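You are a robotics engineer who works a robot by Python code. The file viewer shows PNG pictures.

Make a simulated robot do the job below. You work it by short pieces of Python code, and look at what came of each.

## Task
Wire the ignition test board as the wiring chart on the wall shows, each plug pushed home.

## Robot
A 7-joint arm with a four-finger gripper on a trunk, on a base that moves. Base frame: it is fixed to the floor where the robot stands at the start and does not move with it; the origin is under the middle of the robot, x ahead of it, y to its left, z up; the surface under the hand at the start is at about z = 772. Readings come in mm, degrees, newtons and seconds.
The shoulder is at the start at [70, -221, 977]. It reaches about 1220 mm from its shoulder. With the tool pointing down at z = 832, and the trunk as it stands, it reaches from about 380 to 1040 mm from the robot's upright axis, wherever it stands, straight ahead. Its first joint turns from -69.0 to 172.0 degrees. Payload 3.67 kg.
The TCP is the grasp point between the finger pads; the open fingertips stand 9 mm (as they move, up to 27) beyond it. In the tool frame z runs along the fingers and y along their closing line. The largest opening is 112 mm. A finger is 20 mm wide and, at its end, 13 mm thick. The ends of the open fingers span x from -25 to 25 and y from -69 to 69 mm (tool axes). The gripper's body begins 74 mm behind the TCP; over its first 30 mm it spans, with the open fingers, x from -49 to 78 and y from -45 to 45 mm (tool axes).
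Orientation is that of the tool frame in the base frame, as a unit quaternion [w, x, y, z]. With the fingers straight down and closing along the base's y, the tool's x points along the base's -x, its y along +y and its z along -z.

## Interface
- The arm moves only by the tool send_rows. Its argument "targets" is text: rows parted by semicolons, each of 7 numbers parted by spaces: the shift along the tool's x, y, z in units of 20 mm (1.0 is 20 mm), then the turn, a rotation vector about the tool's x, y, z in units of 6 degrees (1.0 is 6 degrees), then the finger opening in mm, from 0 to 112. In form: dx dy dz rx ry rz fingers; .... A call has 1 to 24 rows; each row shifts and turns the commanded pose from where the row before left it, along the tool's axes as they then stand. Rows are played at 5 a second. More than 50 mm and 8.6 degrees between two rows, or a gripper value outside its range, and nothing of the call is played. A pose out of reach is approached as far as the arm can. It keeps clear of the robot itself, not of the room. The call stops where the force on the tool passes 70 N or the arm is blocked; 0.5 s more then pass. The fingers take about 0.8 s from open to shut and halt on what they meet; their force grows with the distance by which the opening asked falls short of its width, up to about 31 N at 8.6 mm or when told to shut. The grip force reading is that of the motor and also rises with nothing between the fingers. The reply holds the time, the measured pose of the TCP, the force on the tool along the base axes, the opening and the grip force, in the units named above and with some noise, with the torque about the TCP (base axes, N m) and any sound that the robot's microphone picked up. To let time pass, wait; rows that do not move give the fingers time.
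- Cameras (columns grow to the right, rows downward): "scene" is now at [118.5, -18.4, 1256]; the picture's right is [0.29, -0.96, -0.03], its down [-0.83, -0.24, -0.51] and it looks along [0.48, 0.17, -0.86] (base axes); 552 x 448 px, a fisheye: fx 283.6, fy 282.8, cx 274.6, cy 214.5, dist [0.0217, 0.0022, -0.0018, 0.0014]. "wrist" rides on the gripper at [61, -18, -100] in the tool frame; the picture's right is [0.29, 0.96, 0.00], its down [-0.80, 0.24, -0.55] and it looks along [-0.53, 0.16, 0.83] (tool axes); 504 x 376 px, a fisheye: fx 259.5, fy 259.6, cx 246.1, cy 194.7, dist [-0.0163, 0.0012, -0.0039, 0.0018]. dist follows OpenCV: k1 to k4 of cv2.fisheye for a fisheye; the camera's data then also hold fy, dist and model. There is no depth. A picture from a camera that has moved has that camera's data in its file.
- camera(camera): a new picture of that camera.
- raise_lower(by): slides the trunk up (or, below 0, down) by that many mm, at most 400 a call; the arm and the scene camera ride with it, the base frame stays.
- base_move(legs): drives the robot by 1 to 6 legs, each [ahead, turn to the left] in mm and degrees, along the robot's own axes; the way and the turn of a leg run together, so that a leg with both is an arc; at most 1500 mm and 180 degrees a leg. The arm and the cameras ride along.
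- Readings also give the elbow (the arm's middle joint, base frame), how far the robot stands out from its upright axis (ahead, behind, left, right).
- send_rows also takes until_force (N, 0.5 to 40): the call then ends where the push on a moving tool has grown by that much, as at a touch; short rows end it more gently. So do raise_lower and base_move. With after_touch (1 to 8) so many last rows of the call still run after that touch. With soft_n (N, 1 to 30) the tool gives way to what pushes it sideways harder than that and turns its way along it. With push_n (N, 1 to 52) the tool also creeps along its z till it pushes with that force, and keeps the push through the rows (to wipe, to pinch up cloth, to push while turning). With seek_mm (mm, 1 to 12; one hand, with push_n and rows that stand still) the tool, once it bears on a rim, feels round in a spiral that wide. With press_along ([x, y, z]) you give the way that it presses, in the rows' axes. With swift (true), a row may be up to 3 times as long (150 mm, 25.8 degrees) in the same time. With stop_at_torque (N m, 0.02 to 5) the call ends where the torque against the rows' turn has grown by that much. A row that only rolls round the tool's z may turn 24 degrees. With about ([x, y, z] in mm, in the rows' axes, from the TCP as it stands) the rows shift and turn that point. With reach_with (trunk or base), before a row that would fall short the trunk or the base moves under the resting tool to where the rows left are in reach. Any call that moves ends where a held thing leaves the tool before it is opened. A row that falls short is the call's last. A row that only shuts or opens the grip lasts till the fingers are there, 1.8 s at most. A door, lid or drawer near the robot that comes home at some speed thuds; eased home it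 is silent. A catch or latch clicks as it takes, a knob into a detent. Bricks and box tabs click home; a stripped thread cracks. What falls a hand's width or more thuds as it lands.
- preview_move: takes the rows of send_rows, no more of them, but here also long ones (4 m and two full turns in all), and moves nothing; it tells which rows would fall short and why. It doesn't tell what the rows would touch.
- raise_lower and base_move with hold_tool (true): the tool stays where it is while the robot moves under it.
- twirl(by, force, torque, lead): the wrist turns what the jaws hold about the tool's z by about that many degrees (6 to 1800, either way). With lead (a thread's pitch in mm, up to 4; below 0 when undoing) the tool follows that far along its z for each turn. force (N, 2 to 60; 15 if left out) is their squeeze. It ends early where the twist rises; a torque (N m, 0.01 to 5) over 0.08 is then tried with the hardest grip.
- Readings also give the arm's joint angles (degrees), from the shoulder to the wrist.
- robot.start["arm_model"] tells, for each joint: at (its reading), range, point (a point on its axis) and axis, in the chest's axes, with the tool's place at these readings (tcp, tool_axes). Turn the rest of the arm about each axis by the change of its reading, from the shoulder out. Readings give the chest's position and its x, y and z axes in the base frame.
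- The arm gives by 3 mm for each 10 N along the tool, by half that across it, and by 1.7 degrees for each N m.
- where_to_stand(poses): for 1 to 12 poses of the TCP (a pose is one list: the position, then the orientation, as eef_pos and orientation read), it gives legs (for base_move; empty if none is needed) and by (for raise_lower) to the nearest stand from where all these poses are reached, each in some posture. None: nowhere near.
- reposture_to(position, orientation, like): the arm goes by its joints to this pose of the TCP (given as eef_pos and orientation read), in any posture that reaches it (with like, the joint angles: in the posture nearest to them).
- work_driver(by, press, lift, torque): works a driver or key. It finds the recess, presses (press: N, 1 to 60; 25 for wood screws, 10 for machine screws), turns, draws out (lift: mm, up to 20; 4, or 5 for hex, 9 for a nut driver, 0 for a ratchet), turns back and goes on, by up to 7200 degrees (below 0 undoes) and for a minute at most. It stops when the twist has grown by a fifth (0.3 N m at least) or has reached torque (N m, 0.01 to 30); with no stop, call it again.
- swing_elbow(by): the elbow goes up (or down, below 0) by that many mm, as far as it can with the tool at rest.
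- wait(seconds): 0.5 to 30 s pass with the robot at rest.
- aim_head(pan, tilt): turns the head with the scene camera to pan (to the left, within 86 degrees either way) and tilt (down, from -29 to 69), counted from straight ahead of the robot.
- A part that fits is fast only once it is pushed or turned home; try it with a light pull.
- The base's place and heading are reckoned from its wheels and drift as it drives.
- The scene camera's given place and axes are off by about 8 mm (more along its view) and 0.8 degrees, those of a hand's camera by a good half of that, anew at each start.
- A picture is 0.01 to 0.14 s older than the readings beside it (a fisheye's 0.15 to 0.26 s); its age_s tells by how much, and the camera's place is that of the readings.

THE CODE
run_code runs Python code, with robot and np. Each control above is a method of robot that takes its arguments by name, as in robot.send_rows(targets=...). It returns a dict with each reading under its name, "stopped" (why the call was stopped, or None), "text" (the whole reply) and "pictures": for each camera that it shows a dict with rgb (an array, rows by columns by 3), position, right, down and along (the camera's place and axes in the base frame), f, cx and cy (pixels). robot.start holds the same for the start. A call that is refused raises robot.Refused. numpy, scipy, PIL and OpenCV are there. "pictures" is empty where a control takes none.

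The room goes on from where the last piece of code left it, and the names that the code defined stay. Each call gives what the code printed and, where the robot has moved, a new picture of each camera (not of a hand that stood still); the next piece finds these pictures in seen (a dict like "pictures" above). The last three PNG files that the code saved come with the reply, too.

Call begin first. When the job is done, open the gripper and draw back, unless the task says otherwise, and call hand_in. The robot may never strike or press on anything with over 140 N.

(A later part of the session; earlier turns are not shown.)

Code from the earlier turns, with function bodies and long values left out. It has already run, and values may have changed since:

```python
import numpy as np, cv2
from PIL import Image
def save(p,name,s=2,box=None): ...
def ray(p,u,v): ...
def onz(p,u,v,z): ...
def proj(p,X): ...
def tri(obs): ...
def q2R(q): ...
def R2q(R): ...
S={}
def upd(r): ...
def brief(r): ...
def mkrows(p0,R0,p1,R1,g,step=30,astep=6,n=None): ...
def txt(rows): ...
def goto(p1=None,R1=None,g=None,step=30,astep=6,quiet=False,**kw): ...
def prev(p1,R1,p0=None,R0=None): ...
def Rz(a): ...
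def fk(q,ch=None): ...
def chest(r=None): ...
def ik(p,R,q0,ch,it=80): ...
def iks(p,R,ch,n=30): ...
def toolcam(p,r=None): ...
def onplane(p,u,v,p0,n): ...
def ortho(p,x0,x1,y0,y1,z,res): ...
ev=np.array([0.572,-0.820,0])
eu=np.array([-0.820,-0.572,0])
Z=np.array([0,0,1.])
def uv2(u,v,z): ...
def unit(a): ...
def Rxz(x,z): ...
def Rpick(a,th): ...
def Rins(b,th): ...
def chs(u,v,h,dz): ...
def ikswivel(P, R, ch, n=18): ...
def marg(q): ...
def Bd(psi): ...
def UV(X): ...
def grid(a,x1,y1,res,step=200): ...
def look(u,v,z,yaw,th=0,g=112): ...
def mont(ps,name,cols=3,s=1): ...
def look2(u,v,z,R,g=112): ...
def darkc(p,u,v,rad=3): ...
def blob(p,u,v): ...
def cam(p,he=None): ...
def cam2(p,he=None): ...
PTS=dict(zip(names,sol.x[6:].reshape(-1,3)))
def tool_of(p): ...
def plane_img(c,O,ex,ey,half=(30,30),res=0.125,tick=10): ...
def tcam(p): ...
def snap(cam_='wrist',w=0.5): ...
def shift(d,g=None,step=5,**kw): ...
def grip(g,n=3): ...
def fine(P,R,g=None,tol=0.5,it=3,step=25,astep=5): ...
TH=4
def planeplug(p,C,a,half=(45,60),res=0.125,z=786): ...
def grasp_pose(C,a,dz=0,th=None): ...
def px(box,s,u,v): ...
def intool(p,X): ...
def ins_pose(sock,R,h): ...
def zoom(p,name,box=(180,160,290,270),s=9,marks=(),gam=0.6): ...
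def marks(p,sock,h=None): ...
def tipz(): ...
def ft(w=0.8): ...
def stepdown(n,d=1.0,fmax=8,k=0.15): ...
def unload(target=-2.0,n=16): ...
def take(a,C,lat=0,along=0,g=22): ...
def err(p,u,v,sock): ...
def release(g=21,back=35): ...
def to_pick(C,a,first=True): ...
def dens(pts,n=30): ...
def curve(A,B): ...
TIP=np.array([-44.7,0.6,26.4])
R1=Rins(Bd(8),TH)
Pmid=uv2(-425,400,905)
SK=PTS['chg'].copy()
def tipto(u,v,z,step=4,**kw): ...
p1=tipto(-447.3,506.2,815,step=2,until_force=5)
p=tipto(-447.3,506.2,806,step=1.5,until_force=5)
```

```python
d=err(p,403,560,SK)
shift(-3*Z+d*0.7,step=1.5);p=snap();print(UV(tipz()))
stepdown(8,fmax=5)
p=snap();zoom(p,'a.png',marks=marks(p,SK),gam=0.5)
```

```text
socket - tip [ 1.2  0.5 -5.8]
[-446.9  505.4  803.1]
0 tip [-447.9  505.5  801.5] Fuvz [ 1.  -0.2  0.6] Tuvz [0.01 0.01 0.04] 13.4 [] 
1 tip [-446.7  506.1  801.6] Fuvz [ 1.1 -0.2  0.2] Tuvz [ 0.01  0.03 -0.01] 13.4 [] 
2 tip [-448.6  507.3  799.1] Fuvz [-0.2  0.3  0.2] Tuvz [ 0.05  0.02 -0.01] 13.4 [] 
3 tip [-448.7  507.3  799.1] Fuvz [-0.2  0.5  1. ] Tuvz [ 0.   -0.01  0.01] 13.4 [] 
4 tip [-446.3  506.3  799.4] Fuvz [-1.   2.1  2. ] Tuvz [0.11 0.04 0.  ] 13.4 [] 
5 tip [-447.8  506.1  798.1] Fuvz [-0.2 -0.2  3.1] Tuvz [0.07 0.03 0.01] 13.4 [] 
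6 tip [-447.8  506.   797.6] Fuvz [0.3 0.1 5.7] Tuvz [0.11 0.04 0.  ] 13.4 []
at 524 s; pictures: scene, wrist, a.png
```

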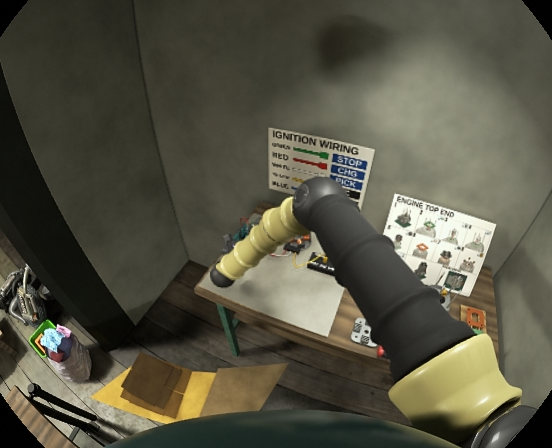

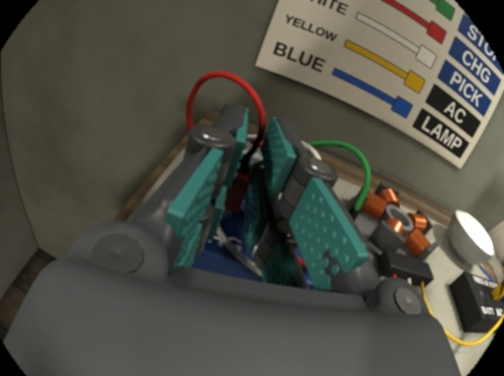

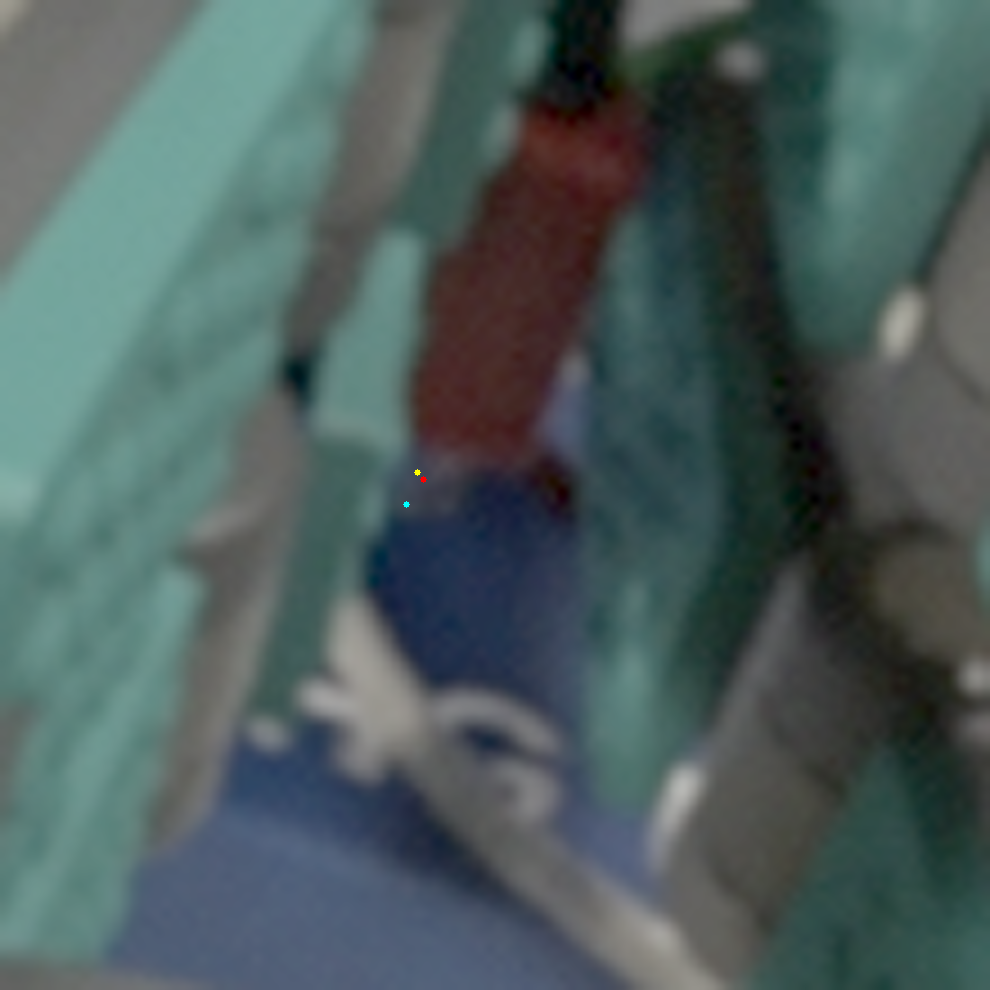

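```python
stepdown(14,fmax=15)
p=snap();zoom(p,'a.png',marks=marks(p,SK),gam=0.5)
```

```text
0 tip [-447.6  506.   796.2] Fuvz [-0.4 -0.4  5.5] Tuvz [ 0.14  0.04 -0.01] 13.4 [] 
1 tip [-447.7  506.1  795.8] Fuvz [-0.3 -0.4  6.1] Tuvz [ 0.17  0.04 -0.01] 13.4 [] 
2 tip [-447.1  504.7  796.1] Fuvz [ 1.1 -0.7  8.1] Tuvz [ 0.19  0.01 -0.01] 13.4 [] 
3 tip [-447.   504.7  796. ] Fuvz [-0.1 -0.  10.1] Tuvz [ 0.18  0.02 -0.02] 13.4 [] 
4 tip [-446.   505.6  794.9] Fuvz [ 0.7 -0.  11.1] Tuvz [ 0.26  0.02 -0.01] 13.4 [] 
5 tip [-445.9  505.6  794.7] Fuvz [ 0.2 -0.8 11.9] Tuvz [0.26 0.05 0.01] 13.4 [] 
6 tip [-448.4  506.7  792.1] Fuvz [ 0.4 -0.5 11.6] Tuvz [ 0.23 -0.    0.01] 13.4 [] 
7 tip [-447.5  506.   792.7] Fuvz [ 1.6 -0.9 13.6] Tuvz [ 0.26  0.   -0.02] 13.4 [] 
8 tip [-447.5  506.1  792.3] Fuvz [ 0.4 -1.3 13.2] Tuvz [ 0.32 -0.02  0.  ] 13.4 [] 
9 tip [-447.7  506.5  789.3] Fuvz [ 0.7 -0.1 10.6] Tuvz [ 0.26  0.05 -0.04] 13.4 ['heard: snap'] 
10 tip [-447.9  506.4  789.3] Fuvz [ 1.5 -1.8 13. ] Tuvz [ 0.24 -0.04  0.  ] 13.4 [] 
11 tip [-447.7  506.5  789.3] Fuvz [ 1.8 -0.9 15.6] Tuvz [ 0.33  0.03 -0.03] 13.4 []
at 536 s; pictures: scene, wrist, a.png
```

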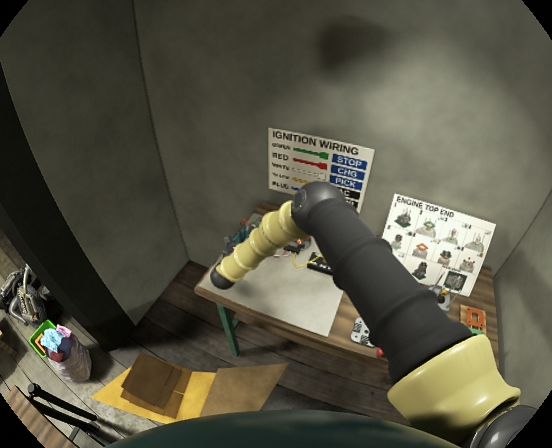

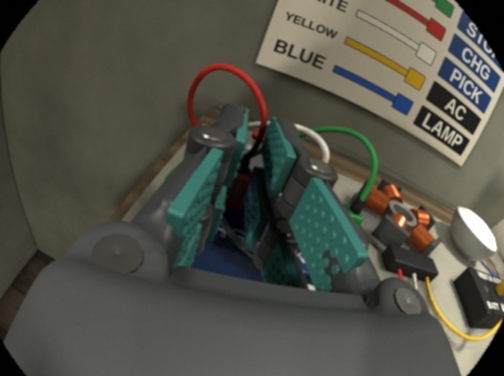

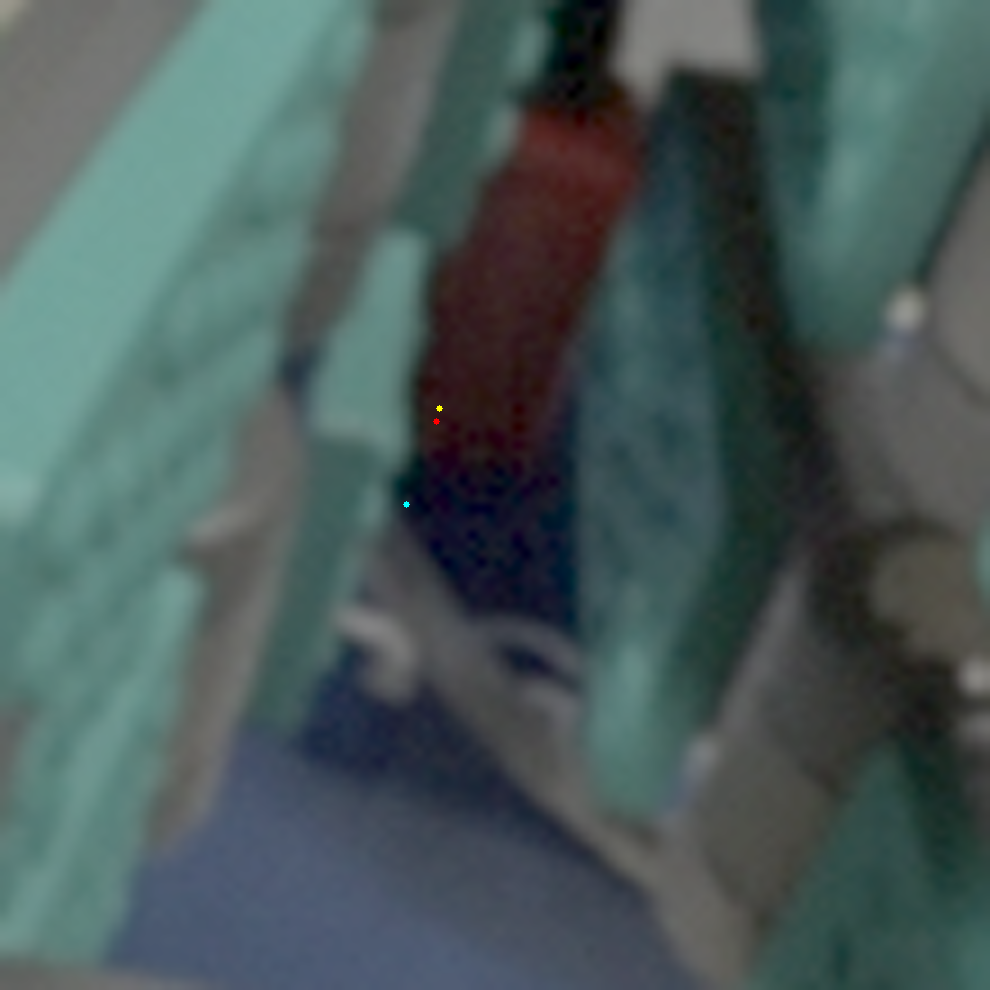

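```python
stepdown(3,fmax=19)
unload()
release(g=18,back=25)
p=snap();save(p,'a.png',2);print(p['F'])
b=S['R'][:,2].copy();b[2]=0;b=unit(b)
r=shift(-b*60+6*Z,step=3,until_force=4);print(r['stopped']);p=snap();save(p,'b.png',2);print(p['F'])
```

```text
0 tip [-447.8  506.4  789.2] Fuvz [ 1.4 -1.5 18. ] Tuvz [0.36 0.01 0.01] 13.4 [] 
1 tip [-447.9  506.4  789.3] Fuvz [ 1.8 -1.  20.5] Tuvz [ 0.37 -0.03 -0.01] 13.4 [] 
   unload [-447.9  506.4  789.3] [ 1.8 -0.5 20.6]
   unload [-447.8  506.5  789.3] [ 1.6  0.1 15.7]
   unload [-447.8  506.5  789.3] [ 0.5 -1.1 10.9]
   unload [-447.8  506.5  789.3] [-0.5 -0.5  5.5]
   unload [-447.8  506.3  789.3] [-0.6  0.   4.8]
   unload [-447.9  506.3  789.3] [-0.3 -0.1  1.9]
   unload [-447.8  506.3  789.3] [-0.3  0.7 -2. ]
reseat [-447.8  506.4  789.4] [ 0.2 -2.1  6.7]
w 18.0 [0.3, 0.6, 0.4]
[0.1, -0.1, 0.6] None
[ 0.   0.5 -0.3]
None
[-0.4  0.2  0.5]
at 555 s; pictures: scene, wrist, a.png, b.png
```

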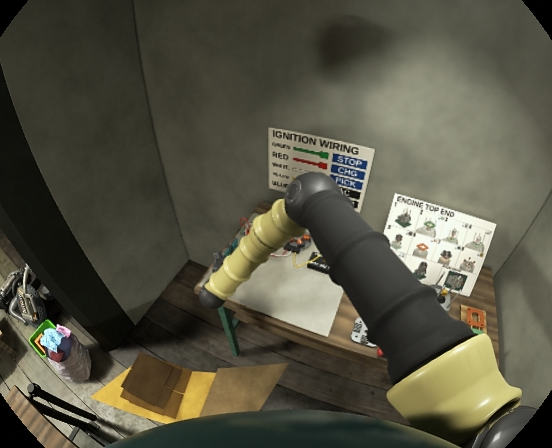

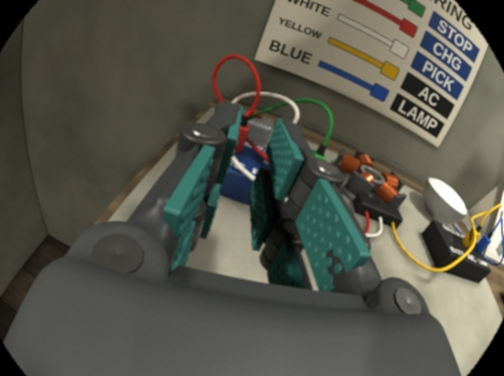

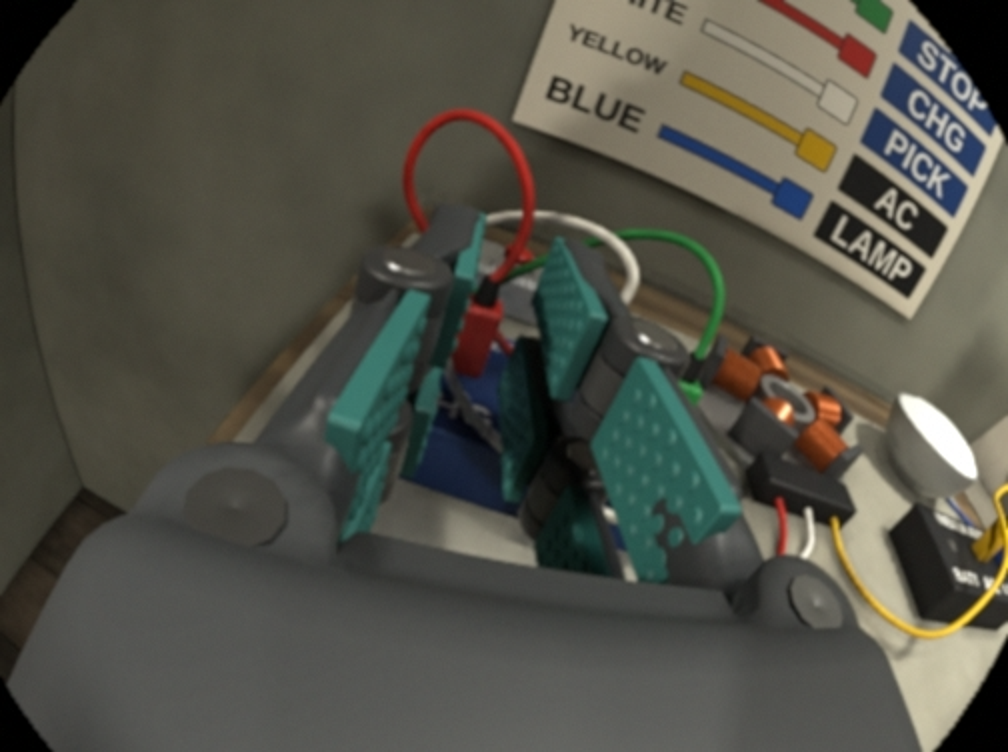

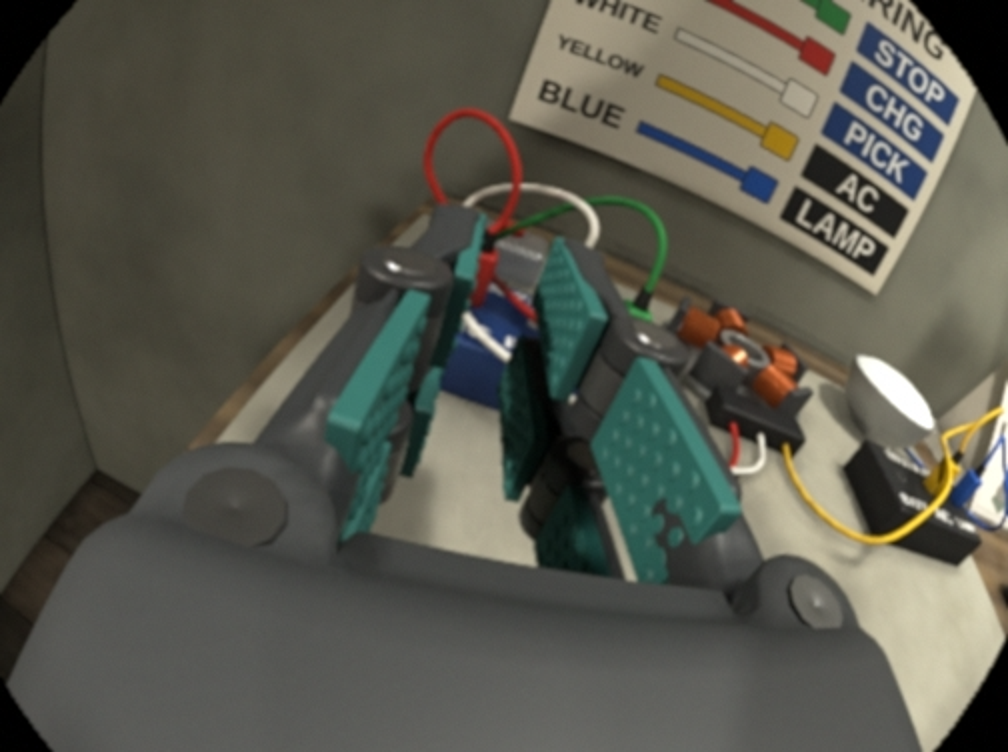

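```python
goto(uv2(-425,385,865),Rins(Bd(5),8),g=18,step=10,quiet=True);grip(112,4)
goto(uv2(-410,405,858),Rins(Bd(5),8),g=112,step=8,quiet=True);pA=snap();print(pA['F']);zoom(pA,'a.png',box=(140,40,370,270),s=4.5,gam=0.75)
goto(uv2(-400,360,890),Rins(Bd(8),12),step=12,quiet=True);snap()
goto(uv2(-120,360,890),Rins(Bd(10),15),step=20,quiet=True);snap()
goto(uv2(-115,395,862),Rins(Bd(8),10),step=10,quiet=True);pB=snap();print(pB['F']);zoom(pB,'b.png',box=(140,40,370,270),s=4.5,gam=0.65)
O=PTS['pick']-ev*5.5;O2=PTS['ac'].copy();O2=uv2(-131.4,505.3-5.5,799.8)
Image.fromarray(np.vstack([plane_img(cam(pA),O+10*Z,eu,Z,(60,30),0.125),plane_img(cam(pB),O2+10*Z,eu,Z,(60,30),0.125)])).save('c.png')
```

```text
[ 0.6 -0.3 -0.6]
[ 0.3  0.8 -0.4]
at 567 s; pictures: scene, wrist, a.png, b.png, c.png
```

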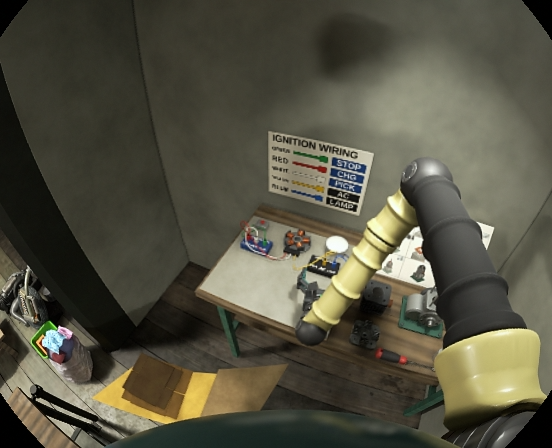

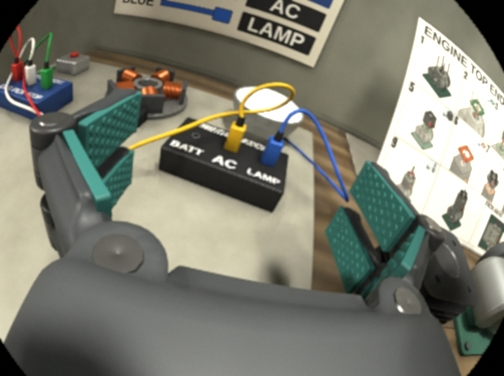

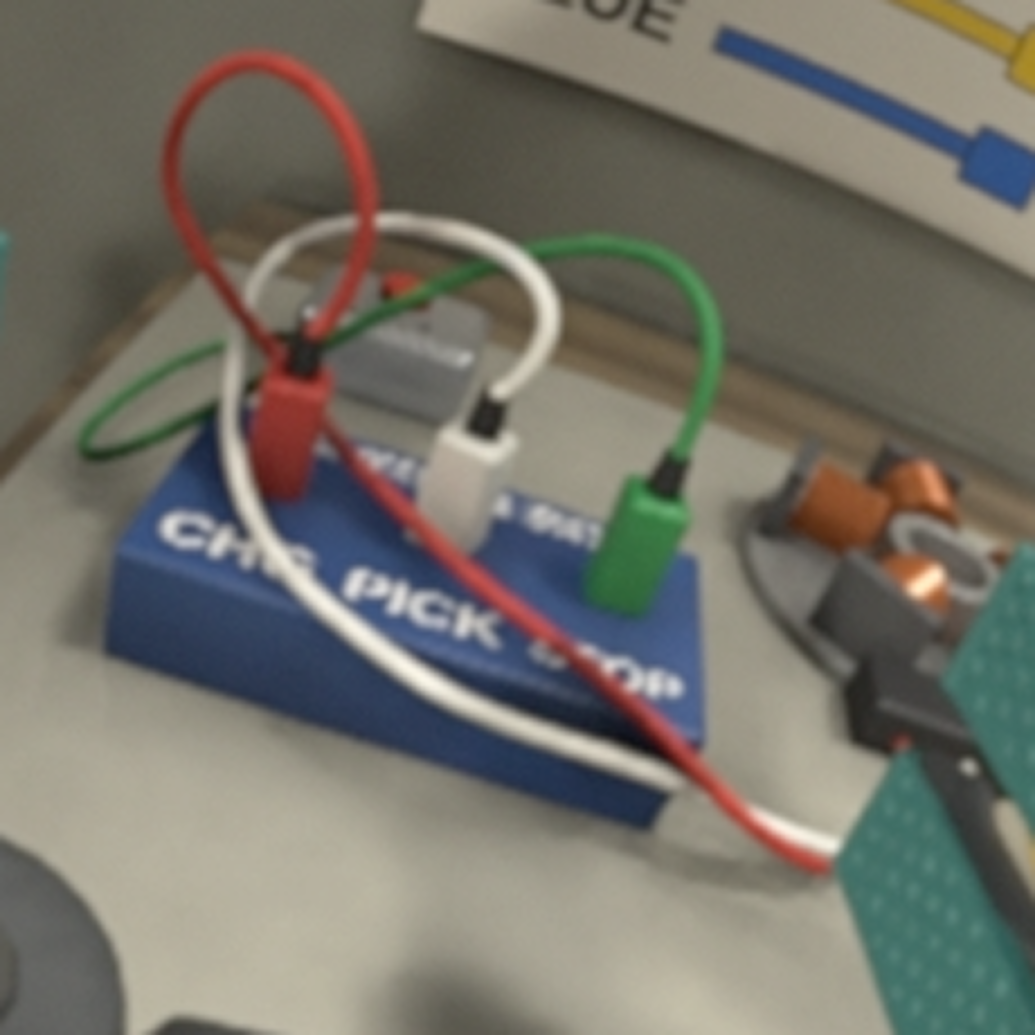

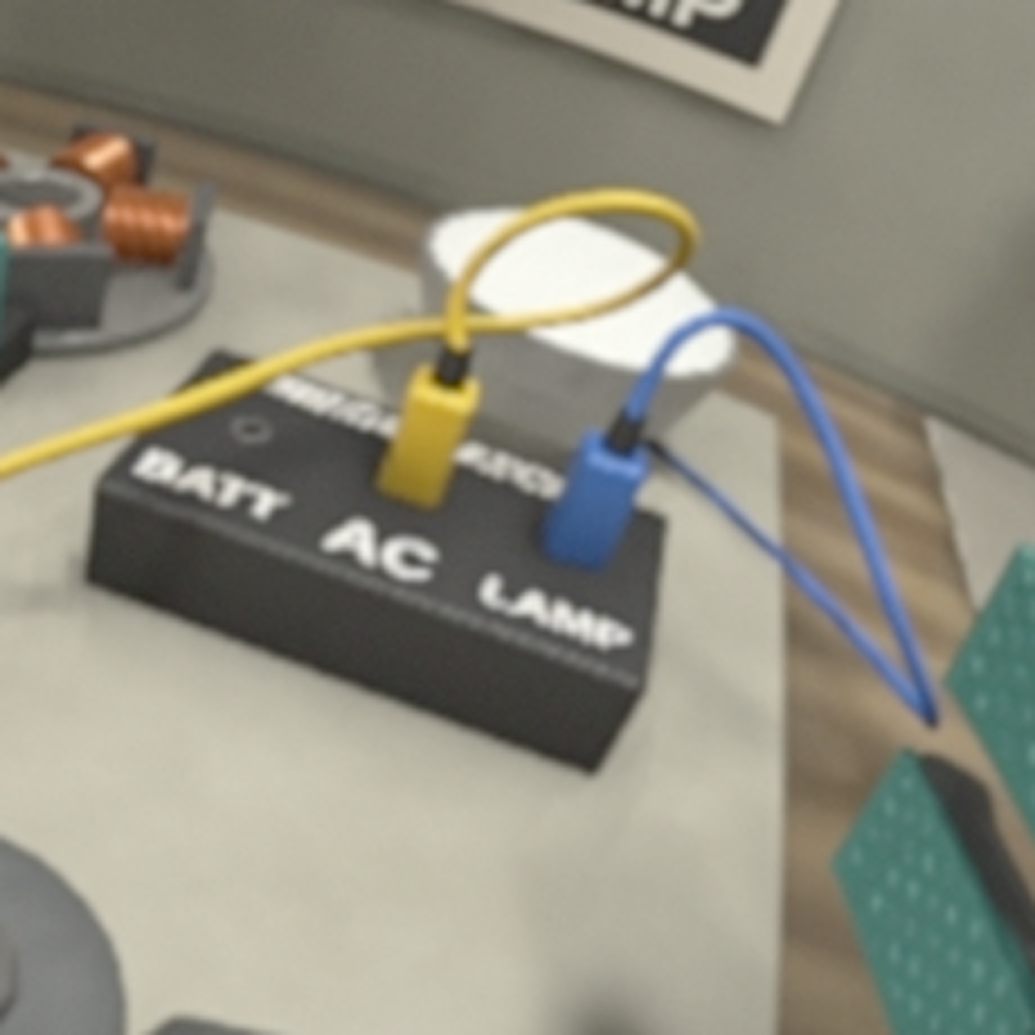

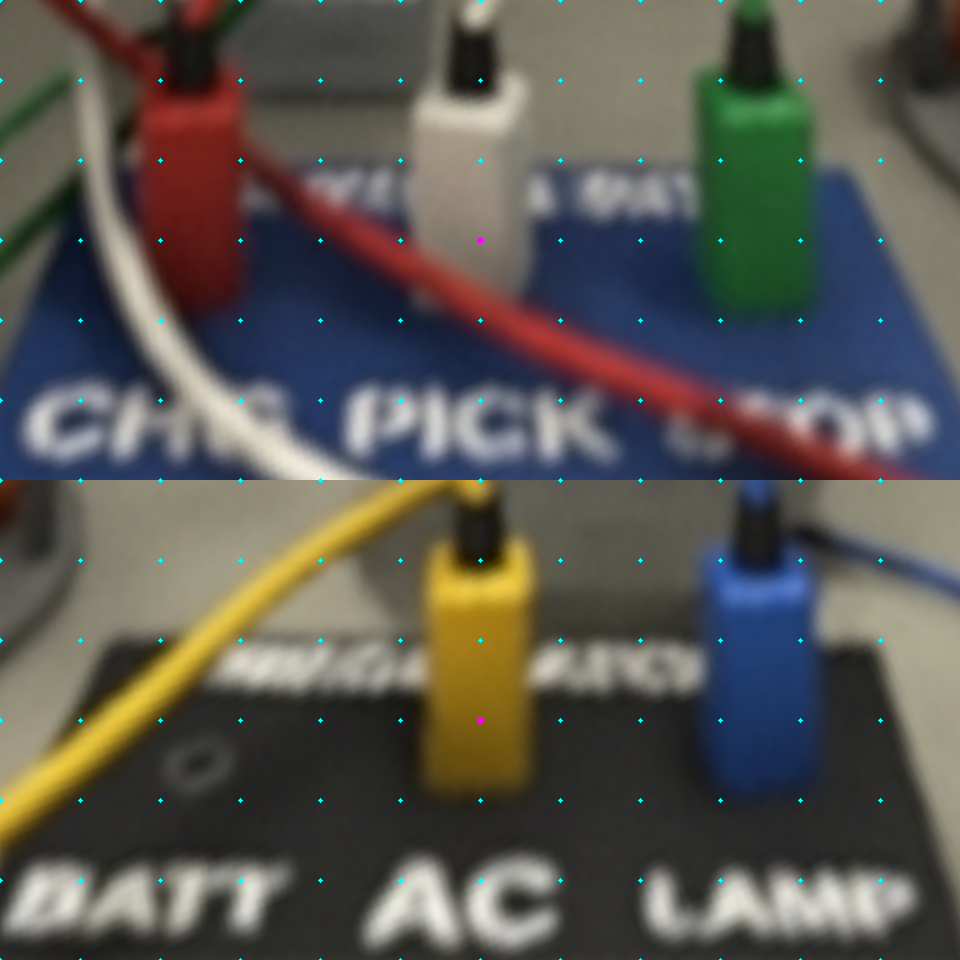

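```python
r=shift(110*Z,step=15);snap()
r=goto(uv2(-230,260,1080),Rins(Bd(15),50),g=112,step=20)
robot.wait(seconds=3)
pw=snap();ps=snap('scene');save(pw,'a.png',2.5);save(ps,'b.png',4,(180,120,510,400));print(S['r']['text'])
```

```text
t 572.2 pos [335.9, -80.4, 1079.4] q [0.119, 0.884, -0.321, 0.319] F [0.4, -0.3, 1.8] T [0.01, 0.0, -0.03] w 111.9 ff 0.1 stop None
   J [119.4, 23.2, 49.5, 132.8, 55.6, 74.2, 130.7] elbow [82.1, -339.1, 1542.4]
time: 576.2
eef_pos: [336.0, -80.6, 1079.3]
orientation: [0.118, 0.883, -0.322, 0.32]
ft_force: [-0.2, -0.2, -0.6]
mean force: [-0.07, -0.11, -0.04]
torque: [-0.03, -0.02, -0.01]
grip_width: 111.9
finger_force: 0.1
joint angles: [119.4, 23.3, 49.5, 132.8, 55.6, 74.2, 130.7]
elbow: [81.4, -338.0, 1544.6]
trunk travel left (down, up): [-773.0, 67.0]
robot x, y, heading: [-201.0, 239.2, -25.8]
stands out: [666.0, 280.0, 300.0, 493.0]
chest position: [-201.8, 240.7, 1323.9]
chest axes: [[0.9006, -0.4347, -0.0002], [0.4347, 0.9006, 0.0003], [0.0, -0.0004, 1.0]]
head pan, tilt: [-4.9, 42.0]
at 576 s; pictures: scene, wrist, a.png, b.png
```

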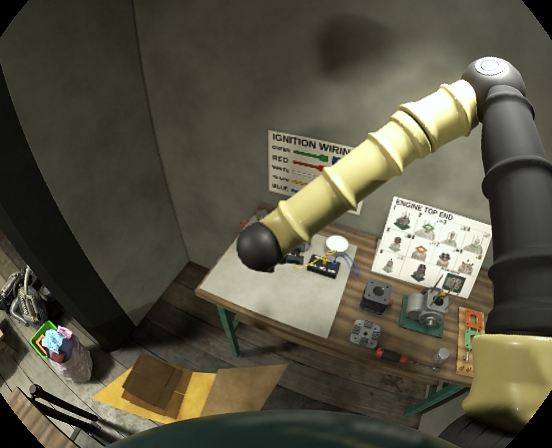

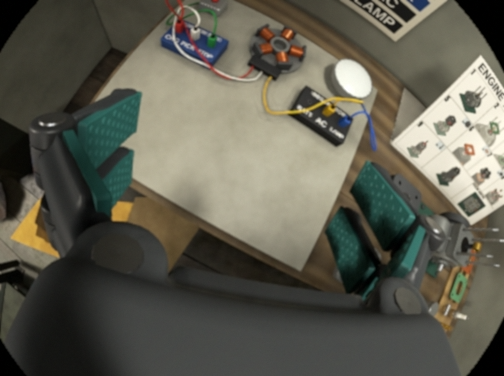

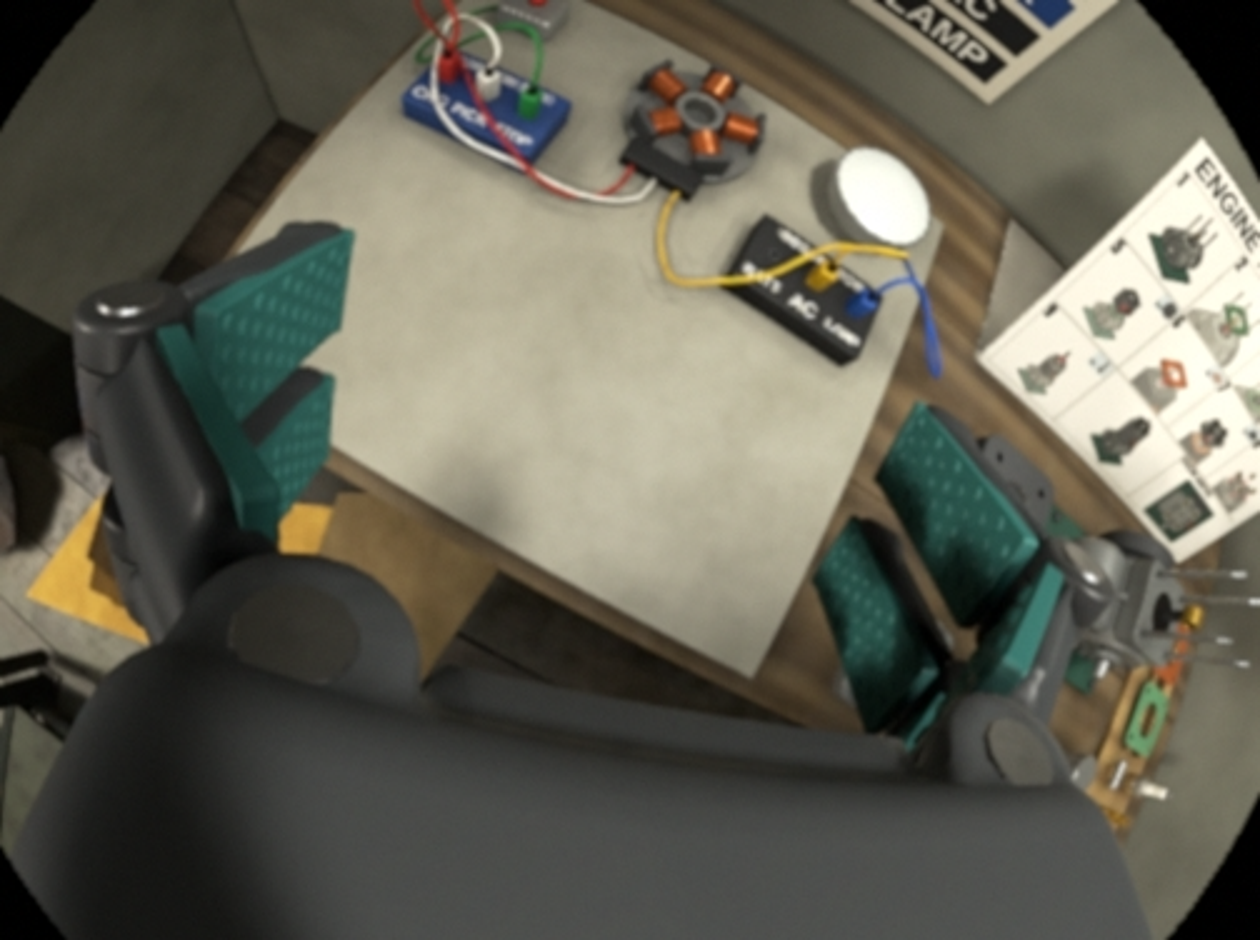

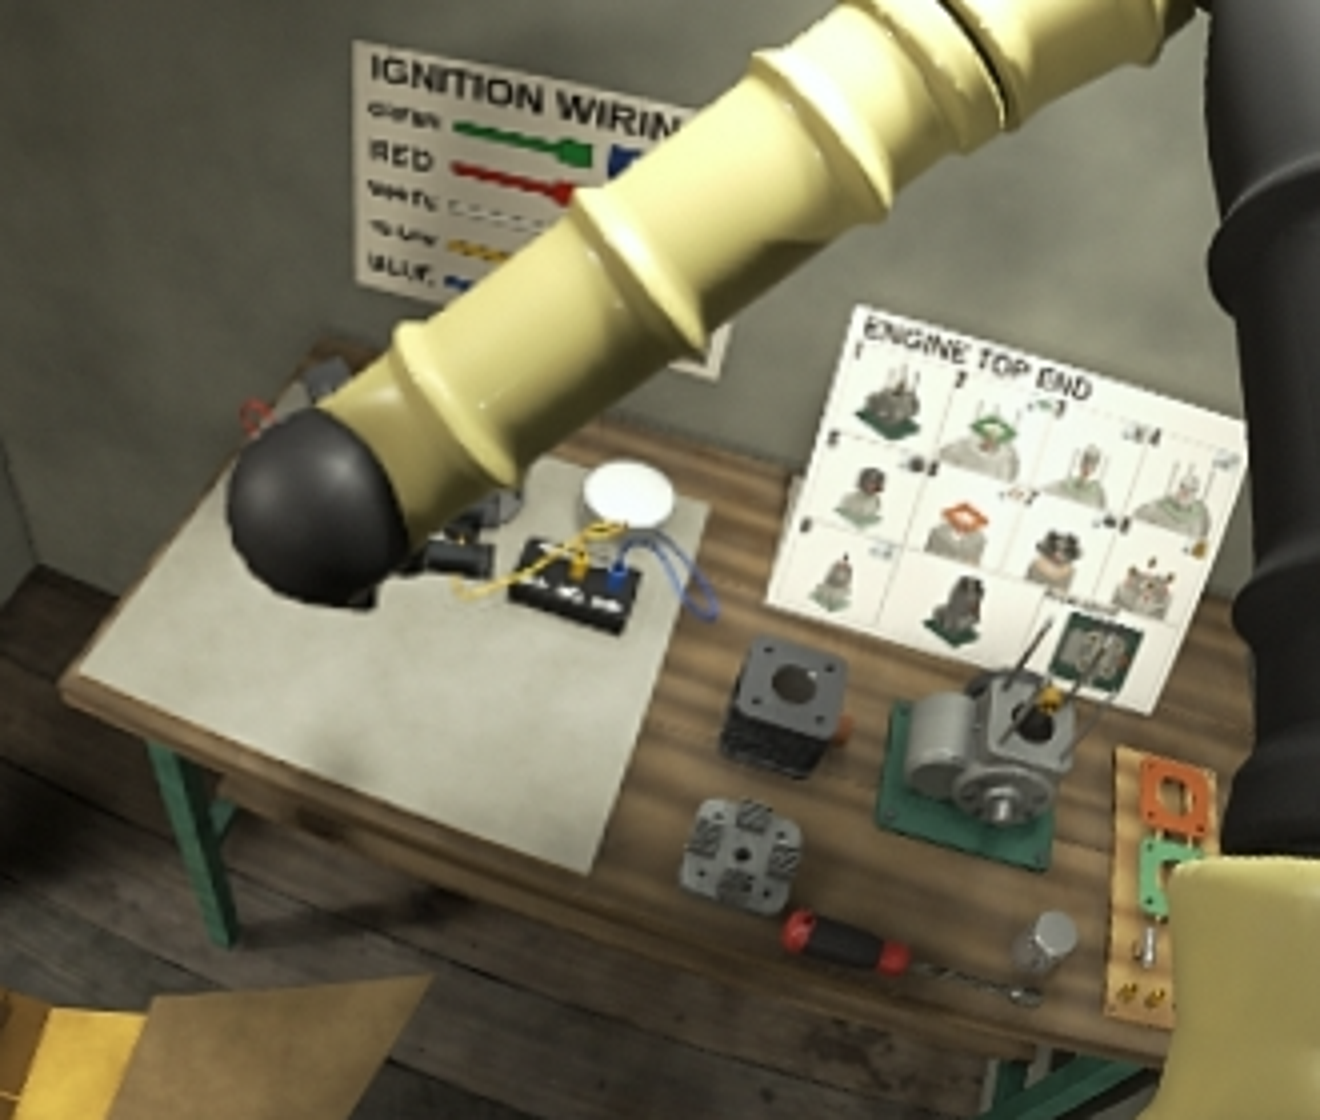

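Request:
hand_in()

```text
Handed in.
```

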